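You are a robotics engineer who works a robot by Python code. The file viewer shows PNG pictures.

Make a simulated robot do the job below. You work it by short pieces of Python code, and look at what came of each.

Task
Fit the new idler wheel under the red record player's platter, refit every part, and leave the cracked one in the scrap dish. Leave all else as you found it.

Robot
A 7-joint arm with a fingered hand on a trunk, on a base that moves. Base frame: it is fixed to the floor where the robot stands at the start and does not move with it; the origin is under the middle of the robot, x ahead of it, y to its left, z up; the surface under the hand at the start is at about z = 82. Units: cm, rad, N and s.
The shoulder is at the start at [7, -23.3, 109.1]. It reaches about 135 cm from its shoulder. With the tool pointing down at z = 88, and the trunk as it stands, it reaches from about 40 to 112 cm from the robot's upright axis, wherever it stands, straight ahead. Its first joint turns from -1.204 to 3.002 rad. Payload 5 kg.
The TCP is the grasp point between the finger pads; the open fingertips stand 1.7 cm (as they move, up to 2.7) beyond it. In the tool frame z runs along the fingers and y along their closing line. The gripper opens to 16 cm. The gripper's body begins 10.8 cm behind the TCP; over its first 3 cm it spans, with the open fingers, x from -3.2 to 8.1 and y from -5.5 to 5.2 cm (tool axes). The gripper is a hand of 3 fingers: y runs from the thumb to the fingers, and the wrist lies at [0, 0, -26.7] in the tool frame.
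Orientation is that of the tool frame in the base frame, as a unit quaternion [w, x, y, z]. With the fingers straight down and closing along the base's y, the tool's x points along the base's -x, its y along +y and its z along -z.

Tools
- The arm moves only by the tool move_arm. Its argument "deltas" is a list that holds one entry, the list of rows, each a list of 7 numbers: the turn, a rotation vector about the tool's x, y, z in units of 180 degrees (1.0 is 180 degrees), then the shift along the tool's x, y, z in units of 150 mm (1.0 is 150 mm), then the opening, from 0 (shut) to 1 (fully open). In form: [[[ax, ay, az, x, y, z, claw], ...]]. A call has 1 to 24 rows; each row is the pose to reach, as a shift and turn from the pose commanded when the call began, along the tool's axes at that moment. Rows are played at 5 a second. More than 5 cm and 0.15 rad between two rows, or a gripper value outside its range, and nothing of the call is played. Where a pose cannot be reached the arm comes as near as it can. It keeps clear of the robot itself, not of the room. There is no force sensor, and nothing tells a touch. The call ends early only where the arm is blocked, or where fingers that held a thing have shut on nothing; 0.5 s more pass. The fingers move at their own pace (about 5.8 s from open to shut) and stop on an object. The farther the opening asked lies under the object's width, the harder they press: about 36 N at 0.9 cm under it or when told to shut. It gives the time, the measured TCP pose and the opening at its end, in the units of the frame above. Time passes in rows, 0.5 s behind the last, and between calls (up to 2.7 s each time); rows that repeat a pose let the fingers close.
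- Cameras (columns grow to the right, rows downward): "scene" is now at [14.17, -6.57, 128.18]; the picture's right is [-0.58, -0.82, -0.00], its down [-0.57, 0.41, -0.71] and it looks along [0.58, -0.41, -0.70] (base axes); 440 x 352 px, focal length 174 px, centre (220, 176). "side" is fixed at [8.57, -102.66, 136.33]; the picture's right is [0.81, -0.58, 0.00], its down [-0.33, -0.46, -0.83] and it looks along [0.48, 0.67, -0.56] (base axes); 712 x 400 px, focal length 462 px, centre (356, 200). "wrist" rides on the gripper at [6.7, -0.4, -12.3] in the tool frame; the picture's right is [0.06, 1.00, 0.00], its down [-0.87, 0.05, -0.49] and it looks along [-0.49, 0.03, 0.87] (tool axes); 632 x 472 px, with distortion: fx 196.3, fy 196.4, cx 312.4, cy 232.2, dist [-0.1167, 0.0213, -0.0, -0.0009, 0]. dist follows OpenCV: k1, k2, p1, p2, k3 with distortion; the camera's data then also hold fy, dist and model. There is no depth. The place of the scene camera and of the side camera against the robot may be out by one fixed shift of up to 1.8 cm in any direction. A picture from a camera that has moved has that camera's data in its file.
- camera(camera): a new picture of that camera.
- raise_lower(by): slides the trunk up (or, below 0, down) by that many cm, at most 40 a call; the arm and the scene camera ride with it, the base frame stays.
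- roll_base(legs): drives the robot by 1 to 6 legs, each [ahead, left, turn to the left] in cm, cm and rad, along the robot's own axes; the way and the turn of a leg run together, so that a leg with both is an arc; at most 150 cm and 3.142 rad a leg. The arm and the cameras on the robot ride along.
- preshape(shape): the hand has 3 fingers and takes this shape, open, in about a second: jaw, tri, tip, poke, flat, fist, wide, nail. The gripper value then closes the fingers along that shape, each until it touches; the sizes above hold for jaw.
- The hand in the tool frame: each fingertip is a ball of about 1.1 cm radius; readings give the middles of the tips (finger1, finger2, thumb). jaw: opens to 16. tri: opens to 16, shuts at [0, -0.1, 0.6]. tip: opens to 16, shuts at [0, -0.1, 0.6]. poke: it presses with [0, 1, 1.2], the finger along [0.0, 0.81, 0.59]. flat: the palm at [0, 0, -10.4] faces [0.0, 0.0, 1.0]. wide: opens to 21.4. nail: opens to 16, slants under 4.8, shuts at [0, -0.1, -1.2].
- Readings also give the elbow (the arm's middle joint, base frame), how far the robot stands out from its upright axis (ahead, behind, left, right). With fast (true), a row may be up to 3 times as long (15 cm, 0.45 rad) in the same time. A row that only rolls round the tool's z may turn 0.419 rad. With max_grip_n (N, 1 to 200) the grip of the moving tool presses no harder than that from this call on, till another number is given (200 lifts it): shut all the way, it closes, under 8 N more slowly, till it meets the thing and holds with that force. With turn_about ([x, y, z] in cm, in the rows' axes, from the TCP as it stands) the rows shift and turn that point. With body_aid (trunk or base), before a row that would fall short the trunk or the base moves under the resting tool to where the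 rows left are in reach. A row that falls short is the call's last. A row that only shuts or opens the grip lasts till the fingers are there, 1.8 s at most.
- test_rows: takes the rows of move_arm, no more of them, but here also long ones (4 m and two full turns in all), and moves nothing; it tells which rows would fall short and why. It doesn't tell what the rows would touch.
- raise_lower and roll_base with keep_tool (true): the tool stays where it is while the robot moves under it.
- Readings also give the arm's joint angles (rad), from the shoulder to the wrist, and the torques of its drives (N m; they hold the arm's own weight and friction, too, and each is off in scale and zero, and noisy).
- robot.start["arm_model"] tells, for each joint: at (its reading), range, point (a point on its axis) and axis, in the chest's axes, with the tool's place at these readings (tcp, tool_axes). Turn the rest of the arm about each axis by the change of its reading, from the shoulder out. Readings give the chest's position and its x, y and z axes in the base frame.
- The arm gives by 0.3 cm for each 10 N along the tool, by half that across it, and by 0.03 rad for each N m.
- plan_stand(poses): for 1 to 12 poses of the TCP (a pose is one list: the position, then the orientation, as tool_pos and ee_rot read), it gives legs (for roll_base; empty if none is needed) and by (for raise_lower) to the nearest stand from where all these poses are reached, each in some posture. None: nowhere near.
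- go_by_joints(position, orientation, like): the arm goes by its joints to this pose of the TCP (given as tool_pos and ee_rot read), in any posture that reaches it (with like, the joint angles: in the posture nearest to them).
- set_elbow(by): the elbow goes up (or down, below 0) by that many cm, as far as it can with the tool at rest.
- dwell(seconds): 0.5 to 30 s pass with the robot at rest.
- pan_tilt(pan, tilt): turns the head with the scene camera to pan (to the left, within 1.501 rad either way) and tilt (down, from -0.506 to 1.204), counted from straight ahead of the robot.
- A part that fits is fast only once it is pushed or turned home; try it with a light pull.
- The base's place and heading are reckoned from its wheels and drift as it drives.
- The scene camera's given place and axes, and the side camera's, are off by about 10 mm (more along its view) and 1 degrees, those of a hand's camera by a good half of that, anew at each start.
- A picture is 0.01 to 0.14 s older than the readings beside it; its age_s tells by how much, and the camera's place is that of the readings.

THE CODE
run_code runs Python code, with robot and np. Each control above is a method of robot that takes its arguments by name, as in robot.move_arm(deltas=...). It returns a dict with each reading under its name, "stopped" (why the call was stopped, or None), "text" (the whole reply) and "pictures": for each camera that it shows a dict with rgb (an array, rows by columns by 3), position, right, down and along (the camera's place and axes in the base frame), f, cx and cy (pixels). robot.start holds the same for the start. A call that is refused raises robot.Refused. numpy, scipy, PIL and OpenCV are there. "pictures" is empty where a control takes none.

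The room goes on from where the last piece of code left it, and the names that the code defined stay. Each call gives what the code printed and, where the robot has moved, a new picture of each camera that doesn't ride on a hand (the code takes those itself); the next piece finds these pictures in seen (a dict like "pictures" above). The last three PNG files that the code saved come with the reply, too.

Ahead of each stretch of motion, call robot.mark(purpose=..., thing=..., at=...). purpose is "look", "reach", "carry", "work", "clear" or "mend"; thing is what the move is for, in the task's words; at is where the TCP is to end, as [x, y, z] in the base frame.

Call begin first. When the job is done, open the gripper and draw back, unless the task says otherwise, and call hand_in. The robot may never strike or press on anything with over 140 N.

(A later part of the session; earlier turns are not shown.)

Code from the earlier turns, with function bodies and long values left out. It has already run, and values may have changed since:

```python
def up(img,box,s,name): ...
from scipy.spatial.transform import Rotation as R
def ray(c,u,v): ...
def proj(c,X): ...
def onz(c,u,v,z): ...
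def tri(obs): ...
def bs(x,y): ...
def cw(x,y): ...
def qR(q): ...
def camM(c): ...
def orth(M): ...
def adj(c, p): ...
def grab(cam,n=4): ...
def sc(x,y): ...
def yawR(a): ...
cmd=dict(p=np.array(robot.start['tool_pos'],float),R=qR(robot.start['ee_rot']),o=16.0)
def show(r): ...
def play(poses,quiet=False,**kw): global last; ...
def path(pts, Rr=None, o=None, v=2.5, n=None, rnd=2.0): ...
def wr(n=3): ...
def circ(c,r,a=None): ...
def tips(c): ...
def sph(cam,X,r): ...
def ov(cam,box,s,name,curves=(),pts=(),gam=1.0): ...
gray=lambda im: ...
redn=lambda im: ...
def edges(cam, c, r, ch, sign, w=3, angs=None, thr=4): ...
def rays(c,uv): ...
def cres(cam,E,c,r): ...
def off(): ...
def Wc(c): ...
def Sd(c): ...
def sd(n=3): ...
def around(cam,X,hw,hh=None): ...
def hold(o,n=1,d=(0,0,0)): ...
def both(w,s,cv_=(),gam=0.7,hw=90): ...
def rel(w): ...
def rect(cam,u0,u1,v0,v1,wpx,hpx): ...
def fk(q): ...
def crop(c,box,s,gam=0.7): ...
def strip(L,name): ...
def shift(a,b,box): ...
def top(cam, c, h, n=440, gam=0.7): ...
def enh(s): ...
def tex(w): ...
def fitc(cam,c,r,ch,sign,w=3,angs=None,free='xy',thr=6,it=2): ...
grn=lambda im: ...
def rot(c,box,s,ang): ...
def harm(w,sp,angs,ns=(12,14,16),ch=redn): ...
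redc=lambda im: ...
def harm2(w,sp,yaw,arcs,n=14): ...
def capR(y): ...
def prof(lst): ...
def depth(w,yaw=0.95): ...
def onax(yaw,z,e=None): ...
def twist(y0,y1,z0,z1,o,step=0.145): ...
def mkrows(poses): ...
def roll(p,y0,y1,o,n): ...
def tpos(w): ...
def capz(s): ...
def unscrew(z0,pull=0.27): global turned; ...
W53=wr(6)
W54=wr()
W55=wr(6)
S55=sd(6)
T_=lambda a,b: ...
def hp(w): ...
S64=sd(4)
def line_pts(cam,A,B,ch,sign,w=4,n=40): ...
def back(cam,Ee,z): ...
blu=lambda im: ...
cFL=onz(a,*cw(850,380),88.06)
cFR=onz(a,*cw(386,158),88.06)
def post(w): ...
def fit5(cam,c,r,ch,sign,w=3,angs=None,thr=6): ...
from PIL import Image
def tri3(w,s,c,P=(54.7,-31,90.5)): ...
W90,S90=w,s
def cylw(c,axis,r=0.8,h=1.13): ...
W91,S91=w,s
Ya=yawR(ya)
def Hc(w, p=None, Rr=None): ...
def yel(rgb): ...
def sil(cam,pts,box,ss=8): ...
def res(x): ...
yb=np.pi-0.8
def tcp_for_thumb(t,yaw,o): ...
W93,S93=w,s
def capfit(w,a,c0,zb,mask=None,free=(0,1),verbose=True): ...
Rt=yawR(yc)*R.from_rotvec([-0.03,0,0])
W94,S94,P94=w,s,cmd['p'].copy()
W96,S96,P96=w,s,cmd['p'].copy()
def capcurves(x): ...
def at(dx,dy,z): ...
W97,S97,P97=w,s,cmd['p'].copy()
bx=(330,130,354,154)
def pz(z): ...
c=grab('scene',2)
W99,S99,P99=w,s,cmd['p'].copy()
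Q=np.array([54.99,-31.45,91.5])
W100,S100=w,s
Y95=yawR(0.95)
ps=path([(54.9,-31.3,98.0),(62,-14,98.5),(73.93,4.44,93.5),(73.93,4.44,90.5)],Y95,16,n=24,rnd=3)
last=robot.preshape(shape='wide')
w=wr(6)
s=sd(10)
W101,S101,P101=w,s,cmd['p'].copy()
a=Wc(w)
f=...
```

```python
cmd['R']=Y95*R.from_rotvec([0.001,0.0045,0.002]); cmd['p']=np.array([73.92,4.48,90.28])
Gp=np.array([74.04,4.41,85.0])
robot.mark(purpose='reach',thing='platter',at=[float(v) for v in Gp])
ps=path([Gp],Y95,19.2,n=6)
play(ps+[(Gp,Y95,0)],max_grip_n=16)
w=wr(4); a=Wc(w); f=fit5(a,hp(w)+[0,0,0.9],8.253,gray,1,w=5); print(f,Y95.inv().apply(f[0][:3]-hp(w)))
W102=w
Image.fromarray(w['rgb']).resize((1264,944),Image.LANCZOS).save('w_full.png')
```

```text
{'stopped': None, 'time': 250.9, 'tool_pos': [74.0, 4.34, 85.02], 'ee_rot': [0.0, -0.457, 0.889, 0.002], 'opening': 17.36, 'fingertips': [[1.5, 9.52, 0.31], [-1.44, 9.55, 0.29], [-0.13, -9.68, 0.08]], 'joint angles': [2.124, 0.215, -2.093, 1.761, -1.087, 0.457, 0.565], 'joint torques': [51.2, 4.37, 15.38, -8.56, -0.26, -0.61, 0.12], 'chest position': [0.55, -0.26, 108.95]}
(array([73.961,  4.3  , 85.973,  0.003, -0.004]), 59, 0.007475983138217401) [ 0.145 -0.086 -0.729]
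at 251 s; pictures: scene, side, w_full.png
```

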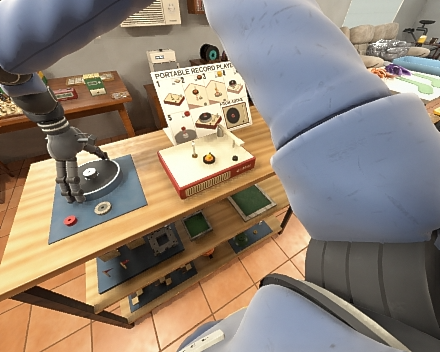

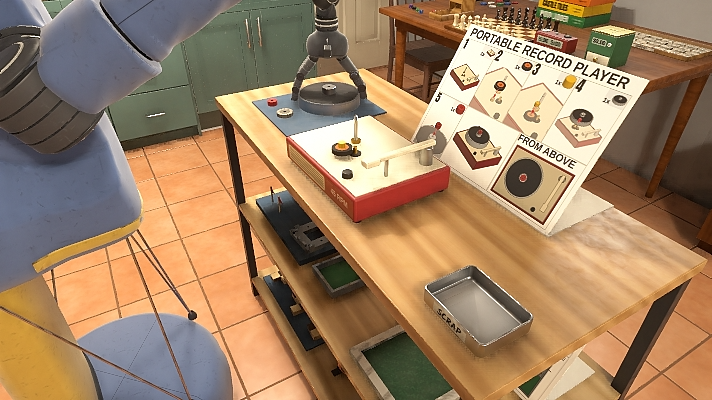

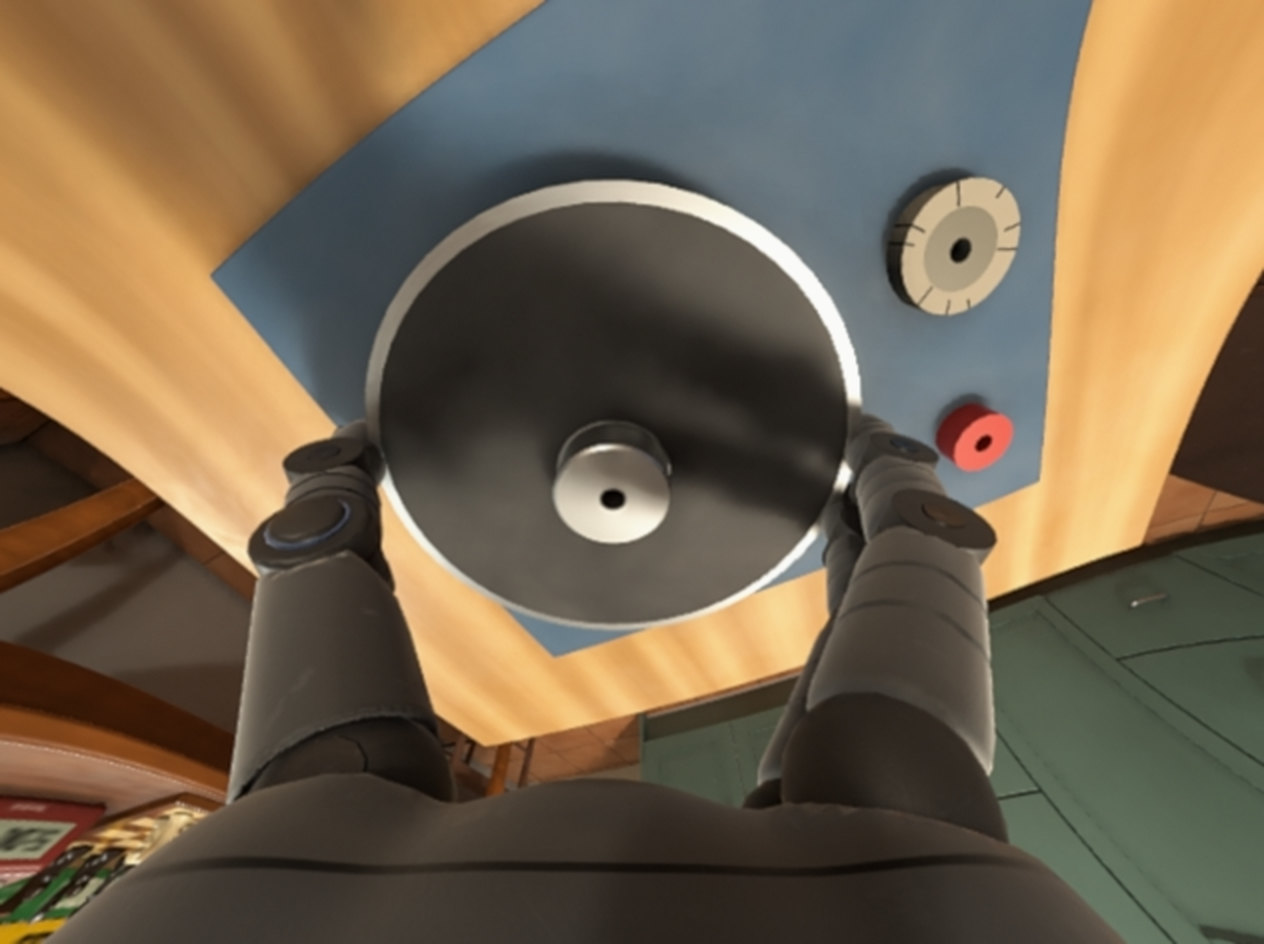

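```python
robot.mark(purpose='carry',thing='platter',at=[60.15,-28.5,90.8])
play([(Gp+[0,0,z],Y95,0) for z in (0.1,0.45,1.1,1.8)],max_grip_n=28)
w=wr(4); a=Wc(w); f=fit5(a,hp(w)+[0,0,0.7],8.253,gray,1,w=5); print(f,Y95.inv().apply(f[0][:3]-hp(w)))
for ww in (W53,W54,W55):
    f=fit5(Wc(ww),hp(ww)+[0,0,0.8],8.253,gray,1,w=5); print(f,Y95.inv().apply(f[0][:3]-hp(ww)))
```

```text
{'stopped': None, 'time': 252.2, 'tool_pos': [74.03, 4.21, 86.7], 'ee_rot': [0.0, -0.458, 0.889, 0.0], 'opening': 16.8, 'fingertips': [[1.55, 9.47, 0.34], [-1.47, 9.56, 0.35], [0.0, -9.68, 0.18]], 'joint angles': [2.149, 0.213, -2.091, 1.759, -1.091, 0.48, 0.564], 'joint torques': [55.57, 3.98, 17.91, -9.83, 0.27, -0.33, 0.09], 'chest position': [0.61, -0.27, 108.99]}
(array([74.107,  4.397, 87.438,  0.002, -0.001]), 59, 0.005878748363720376) [ 0.143 -0.065 -0.608]
(array([ 60.108, -28.506,  91.651,   0.003,  -0.003]), 59, 0.007389867623569302) [ 0.112 -0.039 -0.853]
(array([ 60.101, -28.486,  92.598,   0.001,  -0.004]), 59, 0.006983704697137938) [ 0.105  0.037 -0.78 ]
(array([ 60.066, -28.513,  99.105,   0.009,   0.   ]), 59, 0.007738748058855549) [ 0.105  0.004 -0.77 ]
at 252 s; pictures: scene, side
```

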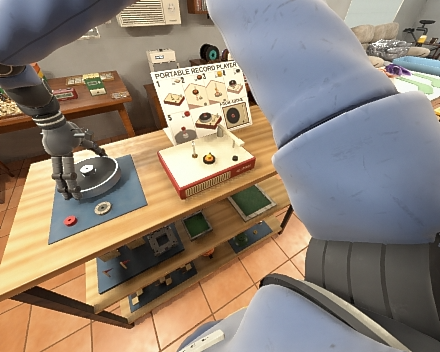

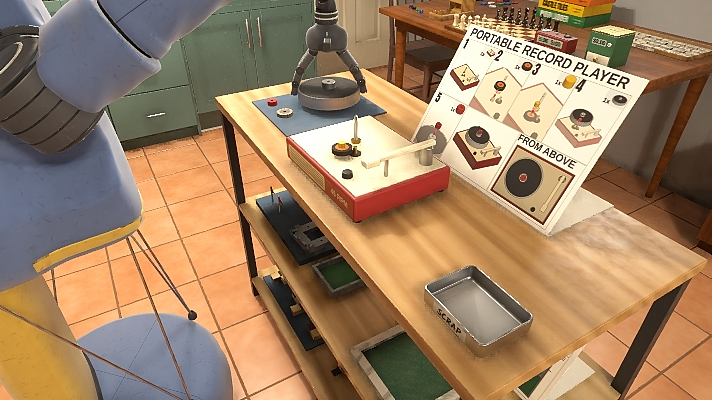

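```python
Hs=np.array([60.12,-28.46,97.9])
ps=path([(73.0,3.0,97.5),(63,-16,99.3),(60.3,-27.5,98.9),Hs],Y95,0,n=20,rnd=4)
play(ps)
w=wr(8); s=sd(8); W103,S103,P103=w,s,cmd['p'].copy()
a=Wc(w); f=fit5(a,hp(w)+[0,0,0.6],8.253,gray,1,w=5); print(f,Y95.inv().apply(f[0][:3]-hp(w)),hp(w))
print(cFL,cFR)
strip([W55['rgb'],w['rgb']],'t.png')
b2=(305,70,405,170); strip([crop(S55,b2,7,0.9),crop(s,b2,7,0.9)],'b.png')
```

```text
{'stopped': 'stopped in row 12: the held thing left the tool; the commanded pose is now the measured one', 'time': 255.0, 'tool_pos': [64.87, -12.72, 98.85], 'ee_rot': [0.001, -0.457, 0.889, 0.001], 'opening': 13.47, 'fingertips': [[1.56, 7.56, 0.9], [-1.54, 7.42, 1.01], [-0.01, -7.66, 0.79]], 'joint angles': [2.4, 0.536, -2.098, 2.047, -1.196, 0.583, 0.483], 'joint torques': [41.76, -7.33, 15.46, -10.27, 0.4, -0.07, 0.18], 'chest position': [0.41, -0.47, 108.98]}
STOPPED time: 255.0
tool_pos: [64.87, -12.72, 98.85]
ee_rot: [0.001, -0.457, 0.889, 0.001]
opening: 13.47
shape: wide
fingertips: [[1.56, 7.56, 0.9], [-1.54, 7.42, 1.01], [-0.01, -7.66, 0.79]]
joint angles: [2.4, 0.536, -2.098, 2.047, -1.196, 0.583, 0.483]
joint torques: [41.76, -7.33, 15.46, -10.27, 0.4, -0.07, 0.18]
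elbow: [42.34, -48.88, 144.53]
joints allow a turn about the tool's z of: [2.443, -3.491]
trunk travel left (down, up): [-48.0, 46.0]
robot x, y, heading: [-0.19, 0.31, 0.005]
stands out: [73.2, 28.0, 28.0, 59.1]
chest position: [0.41, -0.47, 108.98]
chest axes: [[1.0, 0.0004, -0.0036], [-0.0003, 1.0, 0.004], [0.0036, -0.004, 1.0]]
head pan, tilt: [-0.616, 0.771]
stopped in row 12: the held thing left the tool; the commanded pose is now the measured one
(array([ 64.974, -12.937,  99.49 ,  -0.003,   0.012]), 6, 0.0021310894206250097) [ 0.154 -0.118 -0.562] [ 64.968 -12.743  98.929]
[ 49.443 -17.658  88.06 ] [ 47.778 -45.958  88.06 ]
at 258 s; pictures: scene, side, t.png, b.png
```

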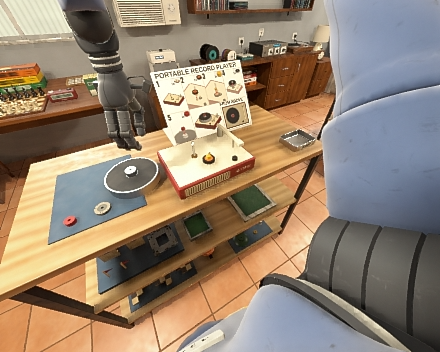

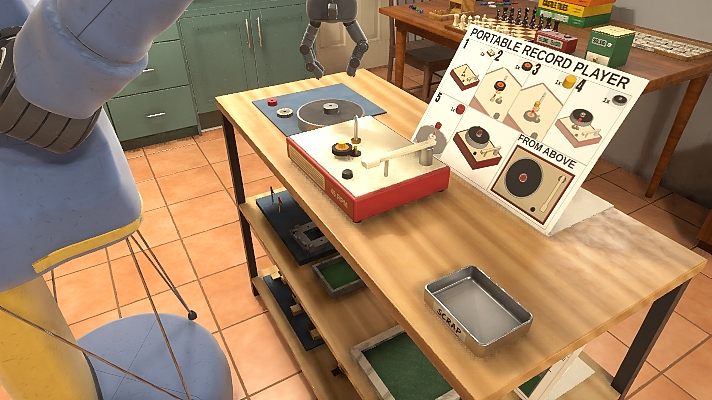

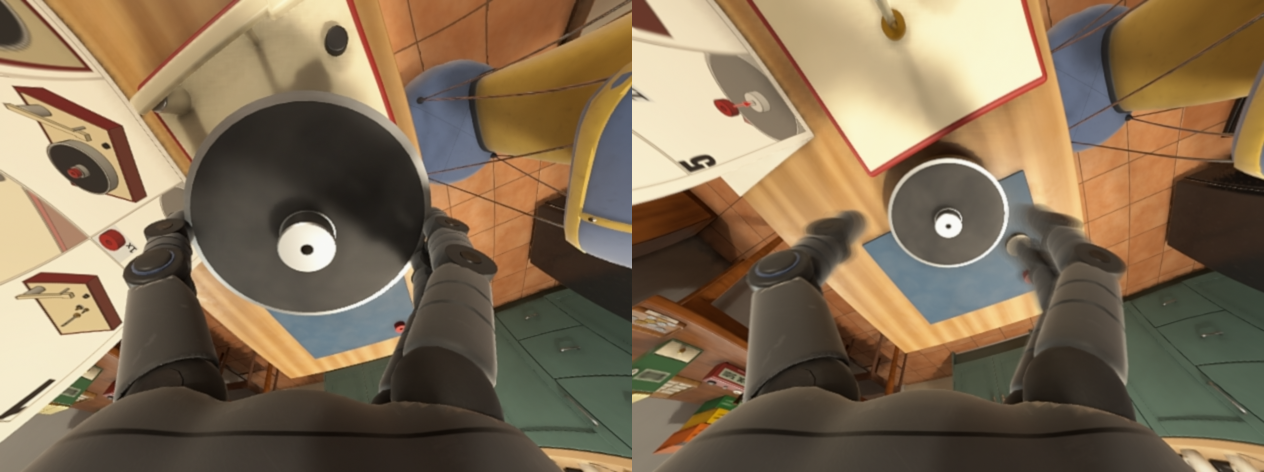

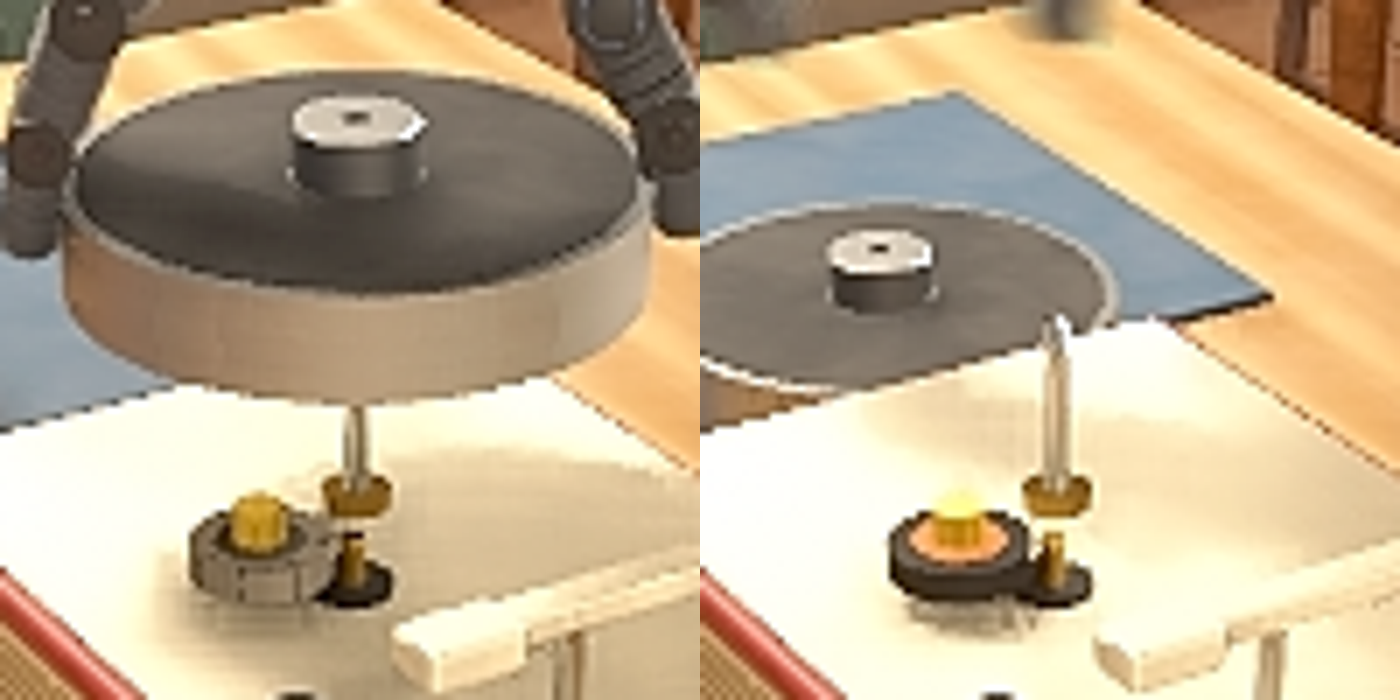

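```python
w=wr(6); s=sd(8); W104,S104=w,s
print({k:w['rd'][k] for k in ('time','tool_pos','ee_rot','opening','fingertips')},hp(w))
for nm in ['W%d'%i for i in range(48,60)]+['W102']:
    if nm in globals():
        ww=globals()[nm]; rd=ww['rd']
        try:
            best=None
            for dz in (-1,0,0.8,1.6,2.2):
                try:
                    f=fitc(Wc(ww),hp(ww)+[0,0,dz],8.253,gray,1,w=5,free='xyz')
                    if best is None or (f[2],-f[3])>(best[2],-best[3]): best=f
                except Exception: pass
            rel=qR(rd['ee_rot']).inv().apply(best[0]-hp(ww))
        except Exception as e: rel=None
        print(nm,rd['time'],rd['tool_pos'],rd['opening'],rd['fingertips'],rel,best and best[2],rd['joint torques'])
Image.fromarray(w['rgb']).resize((1264,944),Image.LANCZOS).save('w_full.png')
strip([crop(S55,(298,65,338,125),16,0.8),crop(S55,(380,65,420,125),16,0.8)],'b.png')
```

```text
{'time': 255.0, 'tool_pos': [64.87, -12.72, 98.85], 'ee_rot': [0.001, -0.457, 0.889, 0.001], 'opening': 13.47, 'fingertips': [[1.56, 7.56, 0.9], [-1.54, 7.42, 1.01], [-0.01, -7.66, 0.79]]} [ 64.968 -12.743  98.939]
W48 117.1 [60.46, 12.38, 86.06] 1.56 [[1.52, 1.68, 0.65], [-1.45, 1.64, 0.65], [0.0, -2.06, 0.37]] [ 0.748 -0.109  0.732] 4 [48.62, 4.41, 16.46, -6.69, 0.4, -0.3, 0.25]
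W49 118.0 [60.38, 12.59, 84.43] 1.62 [[1.51, 1.58, 0.69], [-1.45, 1.64, 0.65], [0.0, -2.06, 0.37]] [ 0.078 -0.335 -0.595] 4 [42.35, 3.39, 11.3, -5.05, 0.31, -0.67, 0.17]
W50 119.9 [60.52, 12.5, 84.31] 3.21 [[1.46, 2.37, 0.45], [-1.59, 2.29, 0.55], [0.09, -2.55, 0.29]] [ 0.059 -0.035  0.135] 6 [44.25, 2.94, 12.69, -4.58, 0.39, -0.04, 0.3]
W51 125.2 [60.18, -28.41, 96.93] 21.16 [[1.51, 11.73, -1.13], [-1.49, 11.7, -1.11], [-0.02, -11.86, -1.49]] [-0.215 -0.139  0.047] 12 [34.66, -15.22, 15.11, -7.83, 0.44, -0.17, 0.08]
W52 126.8 [60.17, -28.49, 90.57] 19.37 [[1.41, 10.34, -0.29], [-1.55, 10.32, -0.18], [0.02, -10.51, -0.41]] [ 0.063 -0.01  -0.983] 60 [36.01, -14.93, 15.83, -7.75, 0.18, -0.31, 0.21]
W53 128.9 [60.24, -28.51, 90.72] 17.15 [[1.41, 9.6, 0.3], [-1.59, 9.57, 0.34], [-0.01, -9.73, 0.16]] [ 0.114 -0.06  -0.852] 59 [34.8, -15.1, 12.97, -5.43, -0.03, -0.06, 0.14]
W54 129.9 [60.19, -28.53, 91.92] 16.95 [[1.41, 9.6, 0.3], [-1.59, 9.57, 0.34], [-0.04, -9.59, 0.21]] [ 0.112  0.022 -0.774] 59 [39.65, -15.02, 17.01, -7.71, -0.48, -0.39, 0.13]
W55 131.8 [60.13, -28.47, 98.33] 16.9 [[1.41, 9.6, 0.3], [-1.59, 9.57, 0.34], [-0.04, -9.59, 0.21]] [ 0.09  -0.029 -0.789] 59 [36.18, -17.1, 16.44, -9.73, 0.33, -0.22, 0.22]
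W56 136.7 [73.82, 4.4, 85.95] 16.86 [[1.49, 9.54, 0.27], [-1.55, 9.51, 0.38], [0.03, -9.73, 0.14]] [ 0.172 -0.111 -0.7  ] 59 [55.88, 4.25, 18.02, -8.49, 0.24, 0.07, 0.17]
W57 137.6 [73.86, 4.37, 85.18] 16.86 [[1.46, 9.35, 0.29], [-1.55, 9.51, 0.38], [-0.04, -9.63, 0.09]] [ 0.112 -0.094 -0.779] 59 [52.07, 2.57, 16.58, -7.37, 0.14, 0.09, 0.27]
W58 139.1 [73.95, 4.43, 84.91] 19.38 [[1.52, 10.65, -0.45], [-1.51, 10.76, -0.43], [-0.02, -10.8, -0.55]] [ 0.108 -0.061 -0.998] 60 [52.41, 3.01, 16.79, -7.55, 0.22, -0.15, 0.11]
W59 144.2 [54.79, -31.04, 98.1] 15.96 [[1.55, 9.16, 0.56], [-1.46, 9.08, 0.63], [-0.05, -9.35, 0.43]] [ 0.109 -0.028 -1.66 ] 14 [29.59, -19.08, 16.78, -8.49, 0.41, -0.02, 0.18]
W102 250.9 [74.0, 4.34, 85.02] 17.36 [[1.5, 9.52, 0.31], [-1.44, 9.55, 0.29], [-0.13, -9.68, 0.08]] [ 0.147 -0.104 -0.727] 59 [51.2, 4.37, 15.38, -8.56, -0.26, -0.61, 0.12]
at 260 s; pictures: w_full.png, b.png
```

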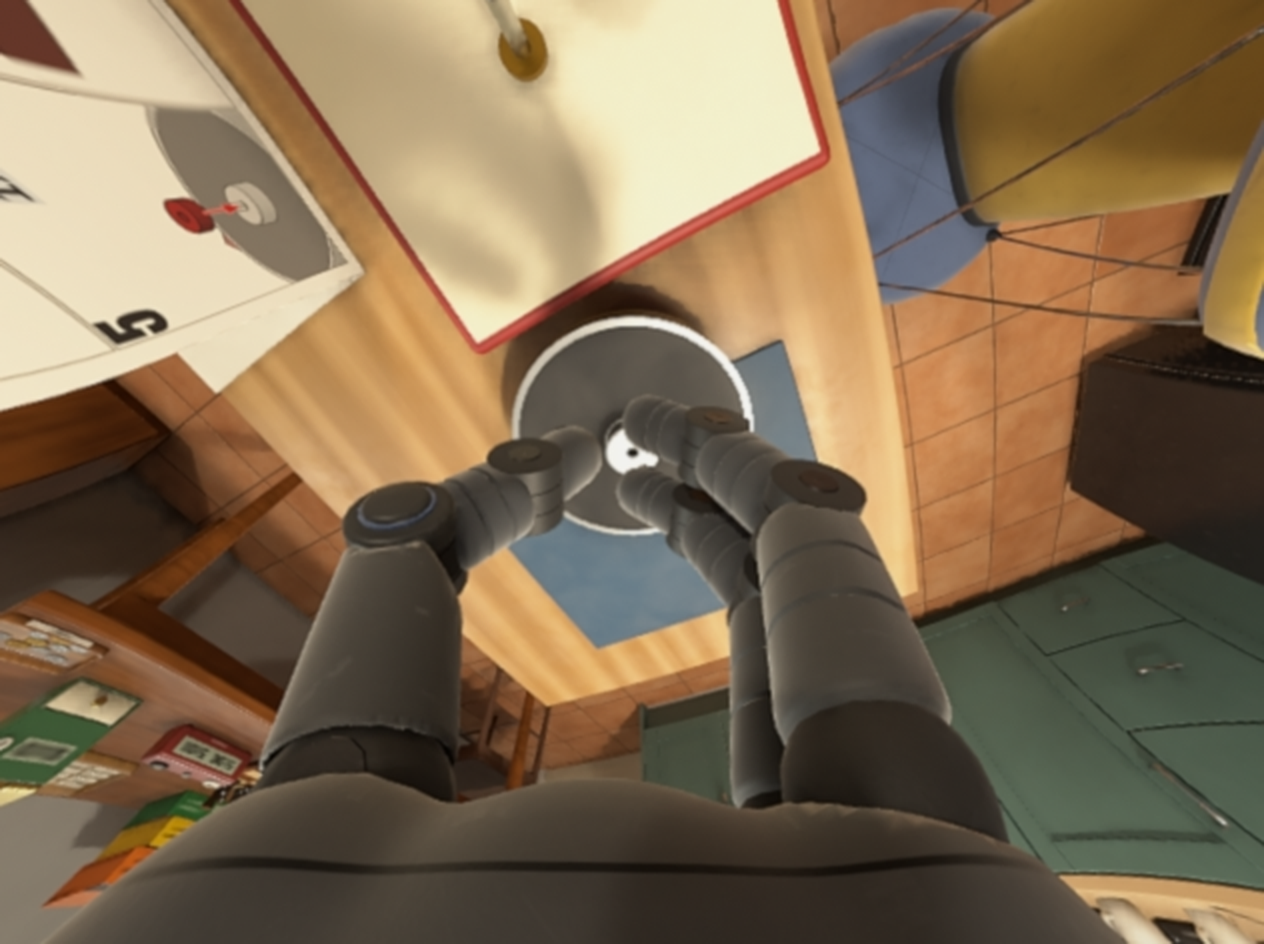

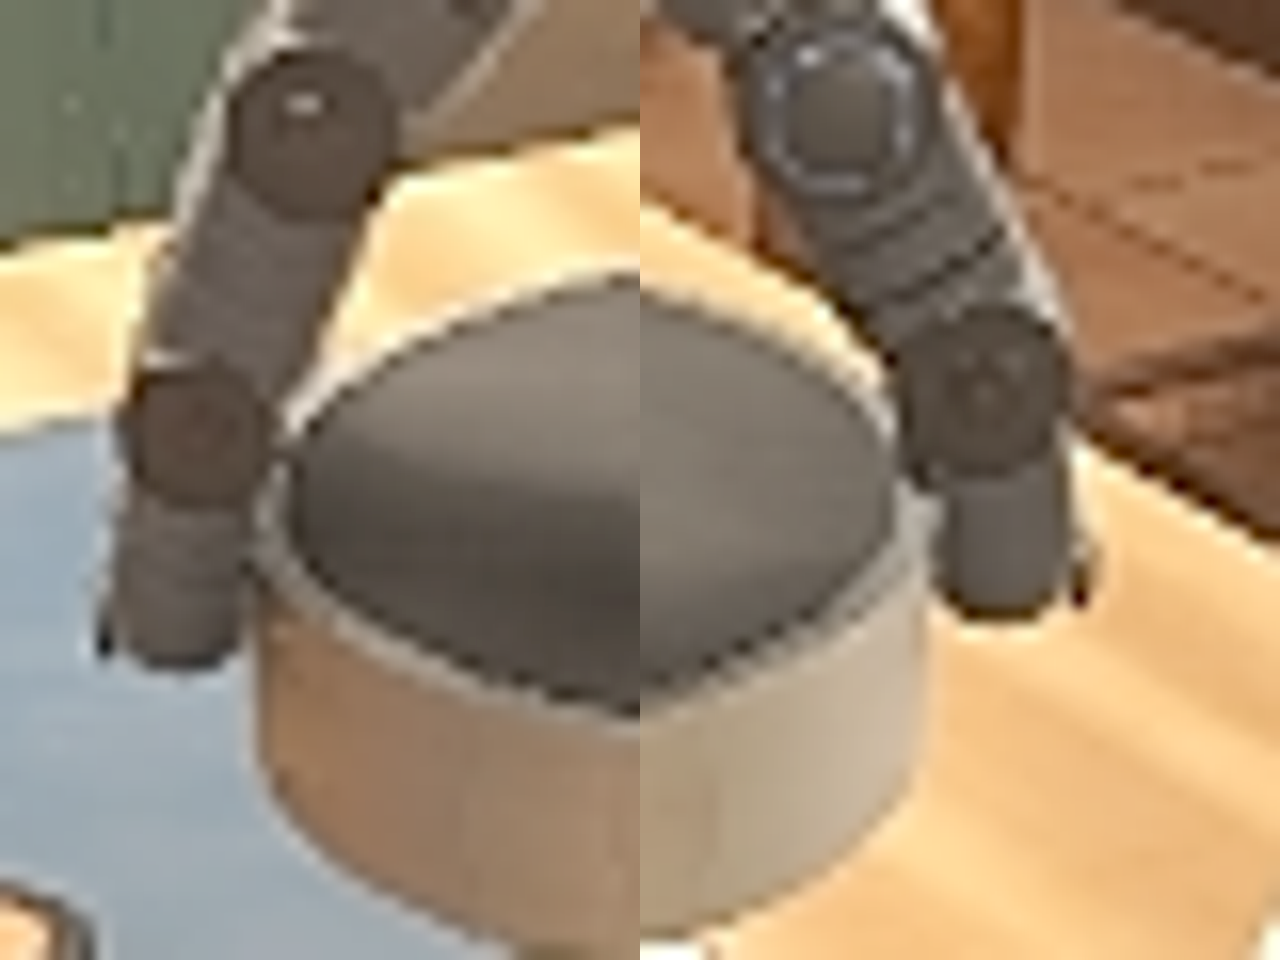

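```python
cmd['p']=np.array([64.92,-12.73,98.89]); cmd['R']=Y95; cmd['o']=0
a=Hc(W103)
c0=onz(a,316,226,87.5); print(c0)
f=fit5(a,[c0[0],c0[1],85.95],8.253,gray,1,w=4); print(f)
pc=f[0][:3]
print('player corners',onz(a,239,174,88.06),onz(a,412,76,88.06))
sa=Sd(S104); print('side old wheel',onz(sa,285,111,83.73),'was',onz(Sd(S101),285,111,83.73))
b3=(245,85,405,140); Image.fromarray(np.vstack([crop(S101,b3,8,1),crop(S104,b3,8,1)])).save('b.png')
a1=Hc(W101,np.array([73.92,4.48,90.28]))
print('old wheel',onz(a1,438.5,122.3,83.73),'nut',onz(a1,456,200,84.05))
for yy in (0.95,1.2,1.4):
    print(yy,np.round(pc+yawR(yy).apply([[1.5,10.6,0],[-1.5,10.6,0],[0,-10.8,0]]),1).tolist())
ov(a,(200,120,440,320),5,'t.png',[circ(pc,8.253)])
```

```text
[67.106 -7.486 87.5  ]
(array([67.108, -7.497, 85.83 , -0.003, -0.006]), 60, 0.011103609765489075)
player corners [ 71.082 -18.727  88.06 ] [ 49.543 -17.381  88.06 ]
side old wheel [59.711  3.858 83.73 ] was [59.711  3.858 83.73 ]
old wheel [59.712  4.261 83.73 ] nut [60.276 12.636 84.05 ]
0.95 [[57.6, -2.6, 85.8], [59.4, -0.1, 85.8], [75.9, -13.8, 85.8]]
1.2 [[56.7, -5.1, 85.8], [57.8, -2.3, 85.8], [77.2, -11.4, 85.8]]
1.4 [[56.4, -7.2, 85.8], [56.9, -4.2, 85.8], [77.8, -9.3, 85.8]]
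at 260 s; pictures: b.png, t.png
```

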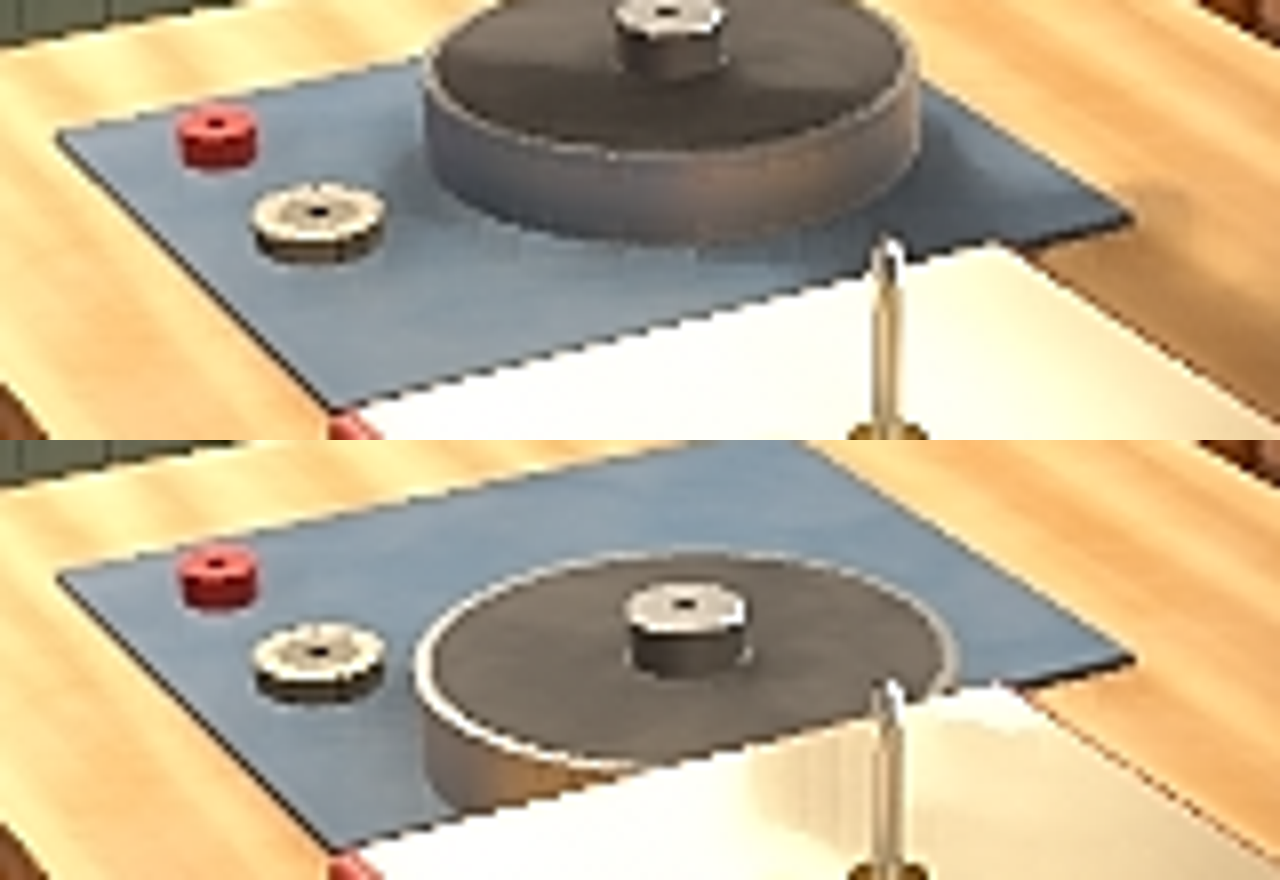

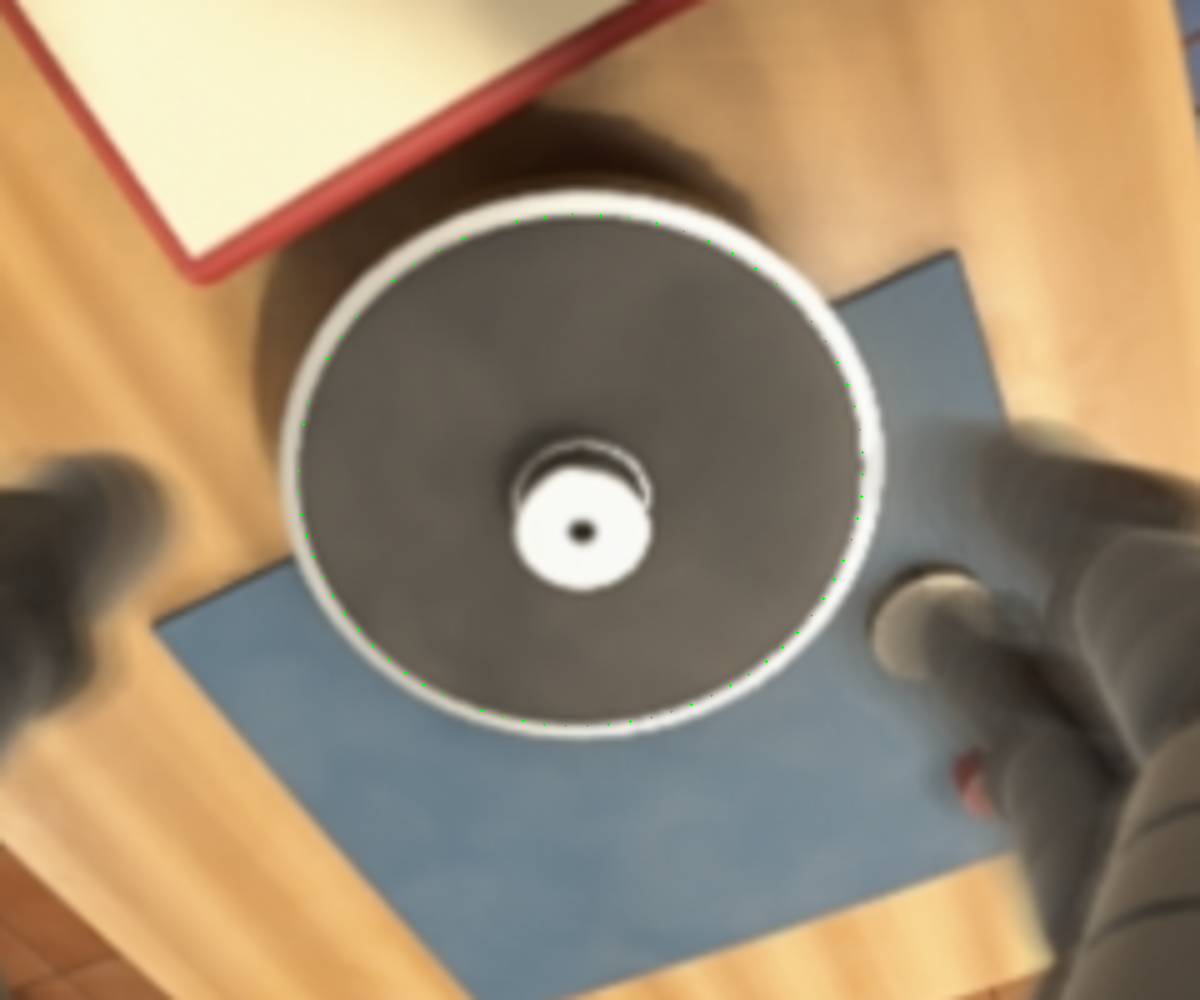

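```python
robot.mark(purpose='mend',thing='platter',at=[67.15,-7.4,84.5])
last=robot.preshape(shape='wide'); OMAX=21.4; cmd['o']=21.4; show(last)
cmd['p']=(np.array(last['tool_pos'])+2*np.array([64.92,-12.73,98.89]))/3
play(path([(67.17,-7.41,93),(67.17,-7.41,87.0)],Y95,19.6,n=8,rnd=3))
w=wr(6); s=sd(4); W105=w
a=Hc(w); f=fit5(a,[67.11,-7.5,85.85],8.253,gray,1,w=5); print(f,hp(w),cmd['p'])
print((Y95.inv()*qR(w['rd']['ee_rot'])).as_rotvec())
Image.fromarray(w['rgb']).resize((1264,944),Image.LANCZOS).save('w_full.png')
```

```text
{'stopped': None, 'time': 260.7, 'tool_pos': [64.87, -12.74, 98.87], 'ee_rot': [0.0, -0.457, 0.889, 0.001], 'opening': 9.72, 'fingertips': [[1.58, 5.8, 0.77], [-1.56, 5.63, 0.7], [0.03, -6.1, 0.61]], 'joint angles': [2.4, 0.536, -2.1, 2.047, -1.196, 0.585, 0.482], 'joint torques': [41.68, -6.36, 16.25, -8.88, 0.19, -0.12, 0.32], 'chest position': [0.5, -0.37, 109.05]}
{'stopped': None, 'time': 263.1, 'tool_pos': [67.27, -7.2, 86.99], 'ee_rot': [0.001, -0.457, 0.889, 0.0], 'opening': 19.37, 'fingertips': [[1.48, 10.8, -0.59], [-1.53, 10.8, -0.55], [0.04, -10.99, -0.73]], 'joint angles': [2.217, 0.435, -2.121, 2.025, -1.094, 0.408, 0.578], 'joint torques': [47.15, -1.14, 15.3, -7.41, 0.55, -0.19, 0.18], 'chest position': [0.55, -0.24, 108.96]}
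(array([67.121, -7.65 , 85.909,  0.003, -0.004]), 60, 0.00784317798089873) [67.129 -7.215 86.912] [67.17 -7.41 87.  ]
[ 0.001 -0.002  0.   ]
at 263 s; pictures: scene, side, w_full.png
```

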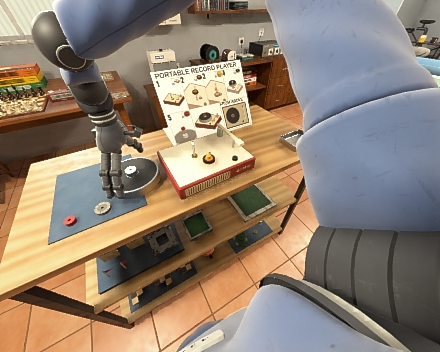

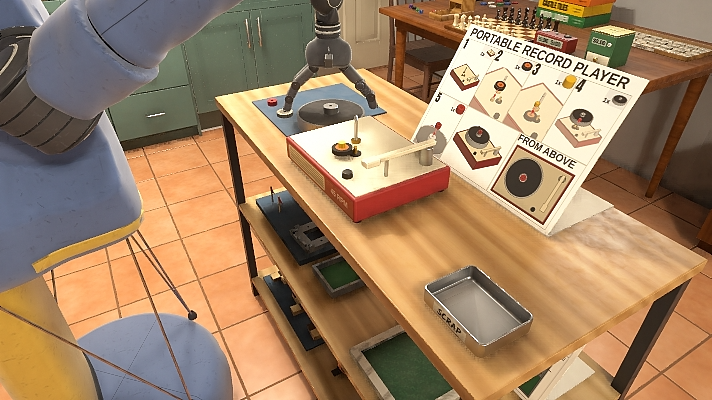

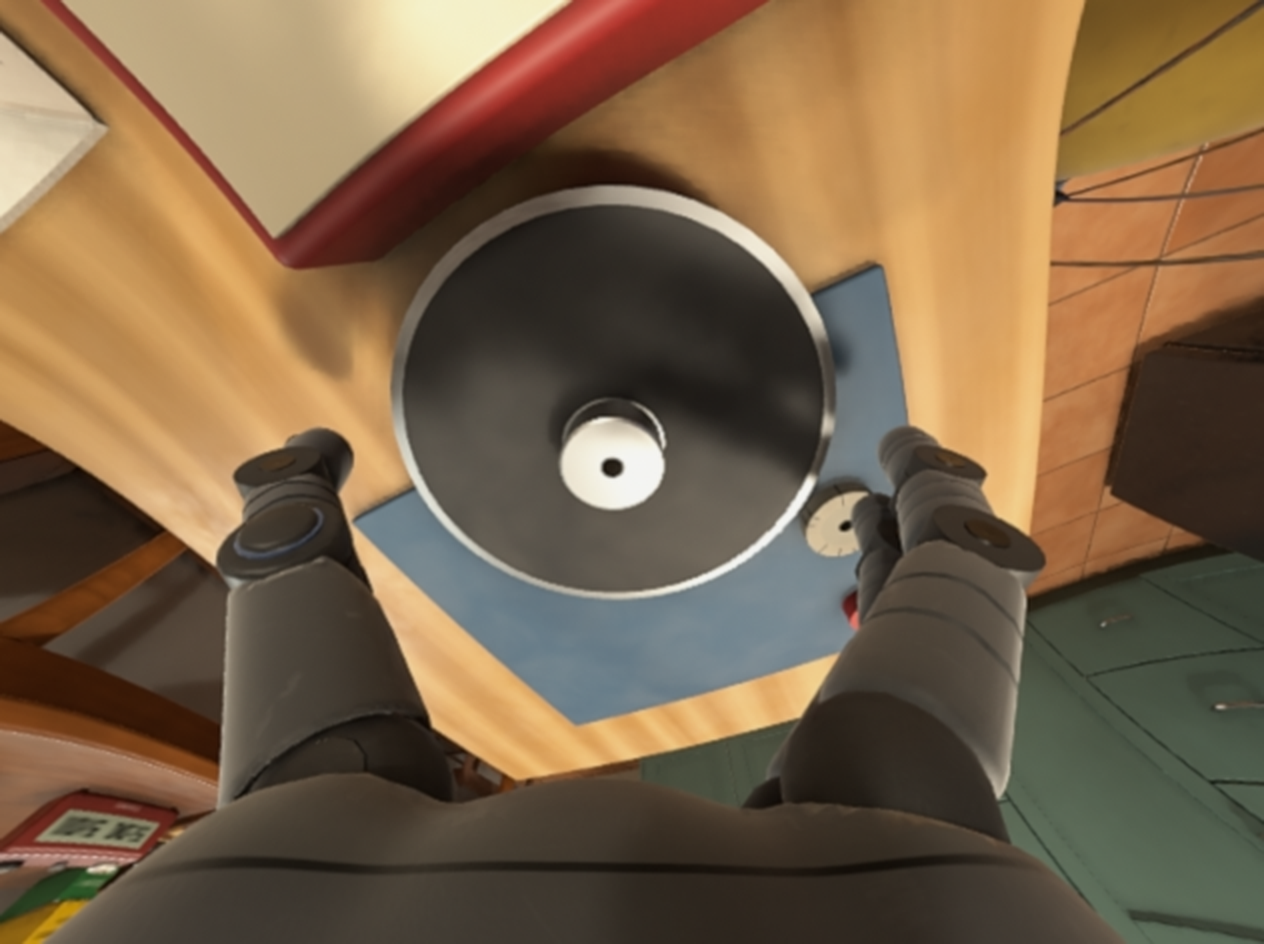

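```python
dfix=np.array([0.03,0.18,-0.04]); cmd['p']=cmd['p']+dfix
pc=np.array([67.121,-7.65,85.909])+dfix
Gp=pc-Y95.apply([0.0,-0.06,-1.45]); print(Gp)
robot.mark(purpose='mend',thing='platter',at=[float(v) for v in Gp])
play(path([Gp],Y95,19.3,n=4)+[(Gp,Y95,0)],max_grip_n=16)
def inhand(w,dz=1.2):
    f=fit5(Wc(w),hp(w)+[0,0,dz],8.253,gray,1,w=5); Rr=qR(w['rd']['ee_rot'])
    print('platter',f[0],f[1],'in hand',Rr.inv().apply(f[0][:3]-hp(w))); return f[0]
w=wr(4); s=sd(4); W106=w; inhand(w)
Image.fromarray(crop(s,(280,80,385,135),12,0.8)).save('b.png')
```

```text
[67.102 -7.435 84.419]
{'stopped': None, 'time': 265.8, 'tool_pos': [67.08, -7.43, 84.48], 'ee_rot': [0.0, -0.458, 0.889, 0.002], 'opening': 17.64, 'fingertips': [[1.47, 9.62, 0.32], [-1.51, 9.64, 0.24], [0.07, -9.93, 0.02]], 'joint angles': [2.182, 0.436, -2.129, 2.028, -1.084, 0.372, 0.579], 'joint torques': [47.26, -2.13, 13.32, -6.41, -0.32, -0.69, 0.04], 'chest position': [0.54, -0.24, 108.96]}
platter [67.198 -7.421 85.942 -0.    -0.002] 60 in hand [ 0.044 -0.094 -1.359]
at 266 s; pictures: scene, side, b.png
```

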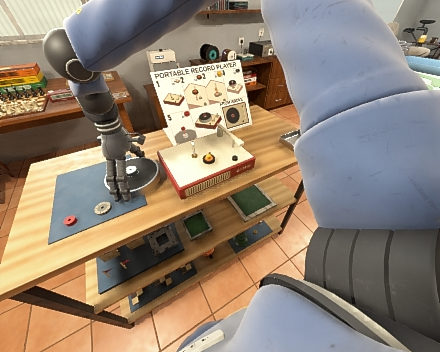

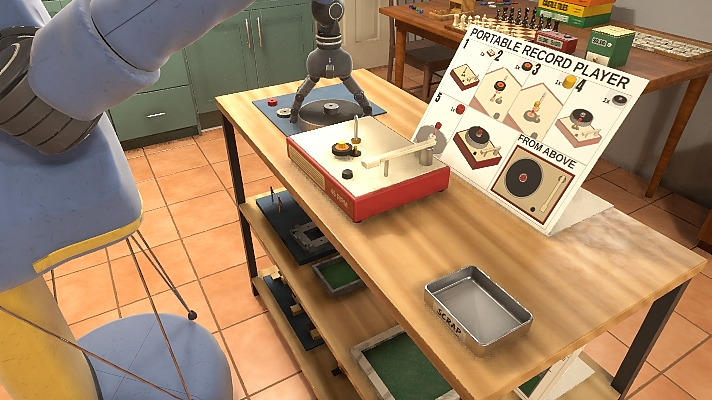

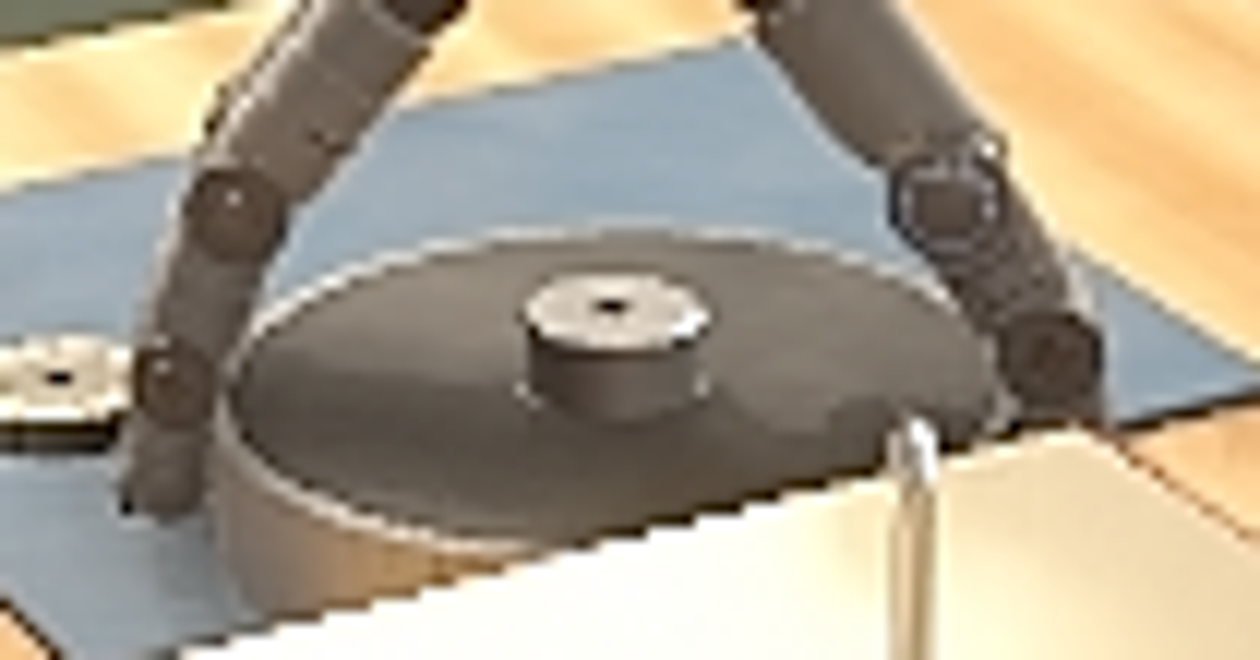

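```python
robot.mark(purpose='carry',thing='platter',at=[60.15,-28.5,90.3])
play([(Gp,Y95,0)]+[(Gp+[0,0,z],Y95,0) for z in (0.05,0.15,0.4,0.75,1.1)],max_grip_n=28)
w=wr(3); inhand(w)
```

```text
{'stopped': None, 'time': 267.5, 'tool_pos': [67.22, -7.63, 85.65], 'ee_rot': [0.001, -0.458, 0.889, 0.001], 'opening': 17.43, 'fingertips': [[1.46, 9.5, 0.25], [-1.55, 9.47, 0.39], [-0.06, -9.84, 0.09]], 'joint angles': [2.194, 0.44, -2.121, 2.03, -1.094, 0.386, 0.576], 'joint torques': [49.06, -1.97, 17.12, -7.67, 0.16, 0.12, 0.13], 'chest position': [0.5, -0.34, 108.98]}
platter [67.11  -7.552 86.907  0.007  0.002] 58 in hand [ 0.079 -0.134 -1.249]
at 267 s; pictures: scene, side
```

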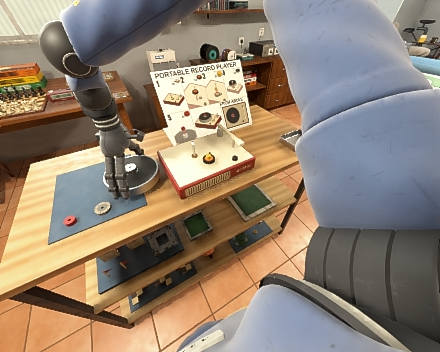

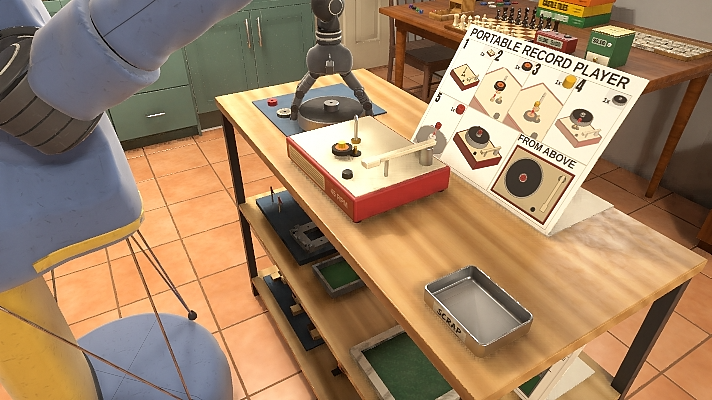

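```python
play(path([Gp+[0,0.2,4.0]],Y95,0,n=6))
w=wr(3); inhand(w)
```

```text
{'stopped': None, 'time': 269.0, 'tool_pos': [67.28, -7.27, 88.61], 'ee_rot': [0.001, -0.458, 0.889, 0.001], 'opening': 17.43, 'fingertips': [[1.46, 9.5, 0.25], [-1.55, 9.47, 0.39], [-0.06, -9.84, 0.09]], 'joint angles': [2.236, 0.438, -2.11, 2.019, -1.108, 0.435, 0.571], 'joint torques': [49.18, -2.64, 16.66, -8.8, 0.27, -0.21, 0.18], 'chest position': [0.48, -0.34, 108.95]}
platter [67.156 -7.307 89.961  0.007  0.001] 58 in hand [ 0.077 -0.128 -1.253]
at 269 s; pictures: scene, side
```

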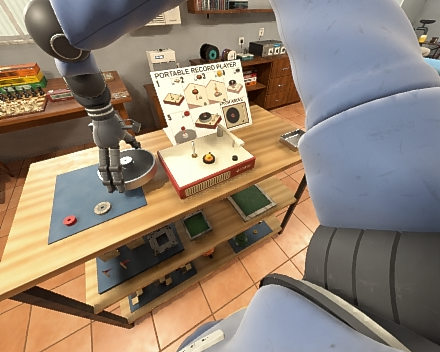

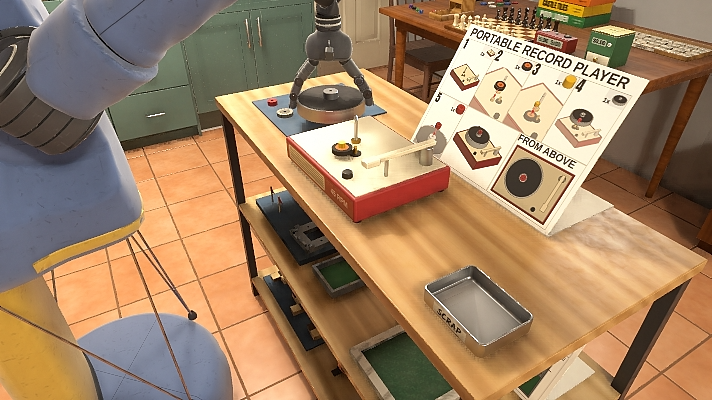

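```python
Hs=np.array([60.03,-28.45,97.3])
ps=path([(66.6,-8.5,93.5),(63.5,-17,97.8),(60.6,-26.8,97.8),Hs],Y95,0,n=22,rnd=4)
play(ps)
w=wr(8); s=sd(10); W107,S107,P107=w,s,cmd['p'].copy()
inhand(w); print(hp(w))
strip([W55['rgb'],w['rgb']],'t.png')
b2=(305,70,405,170); strip([crop(S55,b2,7,0.9),crop(s,b2,7,0.9)],'b.png')
```

```text
{'stopped': None, 'time': 273.8, 'tool_pos': [60.04, -28.53, 97.13], 'ee_rot': [0.001, -0.458, 0.889, 0.001], 'opening': 17.4, 'fingertips': [[1.46, 9.5, 0.25], [-1.55, 9.47, 0.39], [-0.06, -9.84, 0.09]], 'joint angles': [2.51, 0.815, -2.231, 2.185, -1.292, 0.532, 0.286], 'joint torques': [37.88, -17.77, 17.28, -9.08, 0.24, 0.0, 0.17], 'chest position': [0.36, -0.54, 108.92]}
platter [ 60.062 -28.639  98.567   0.007   0.002] 59 in hand [ 0.065 -0.114 -1.259]
[ 60.008 -28.516  97.309]
at 274 s; pictures: scene, side, t.png, b.png
```

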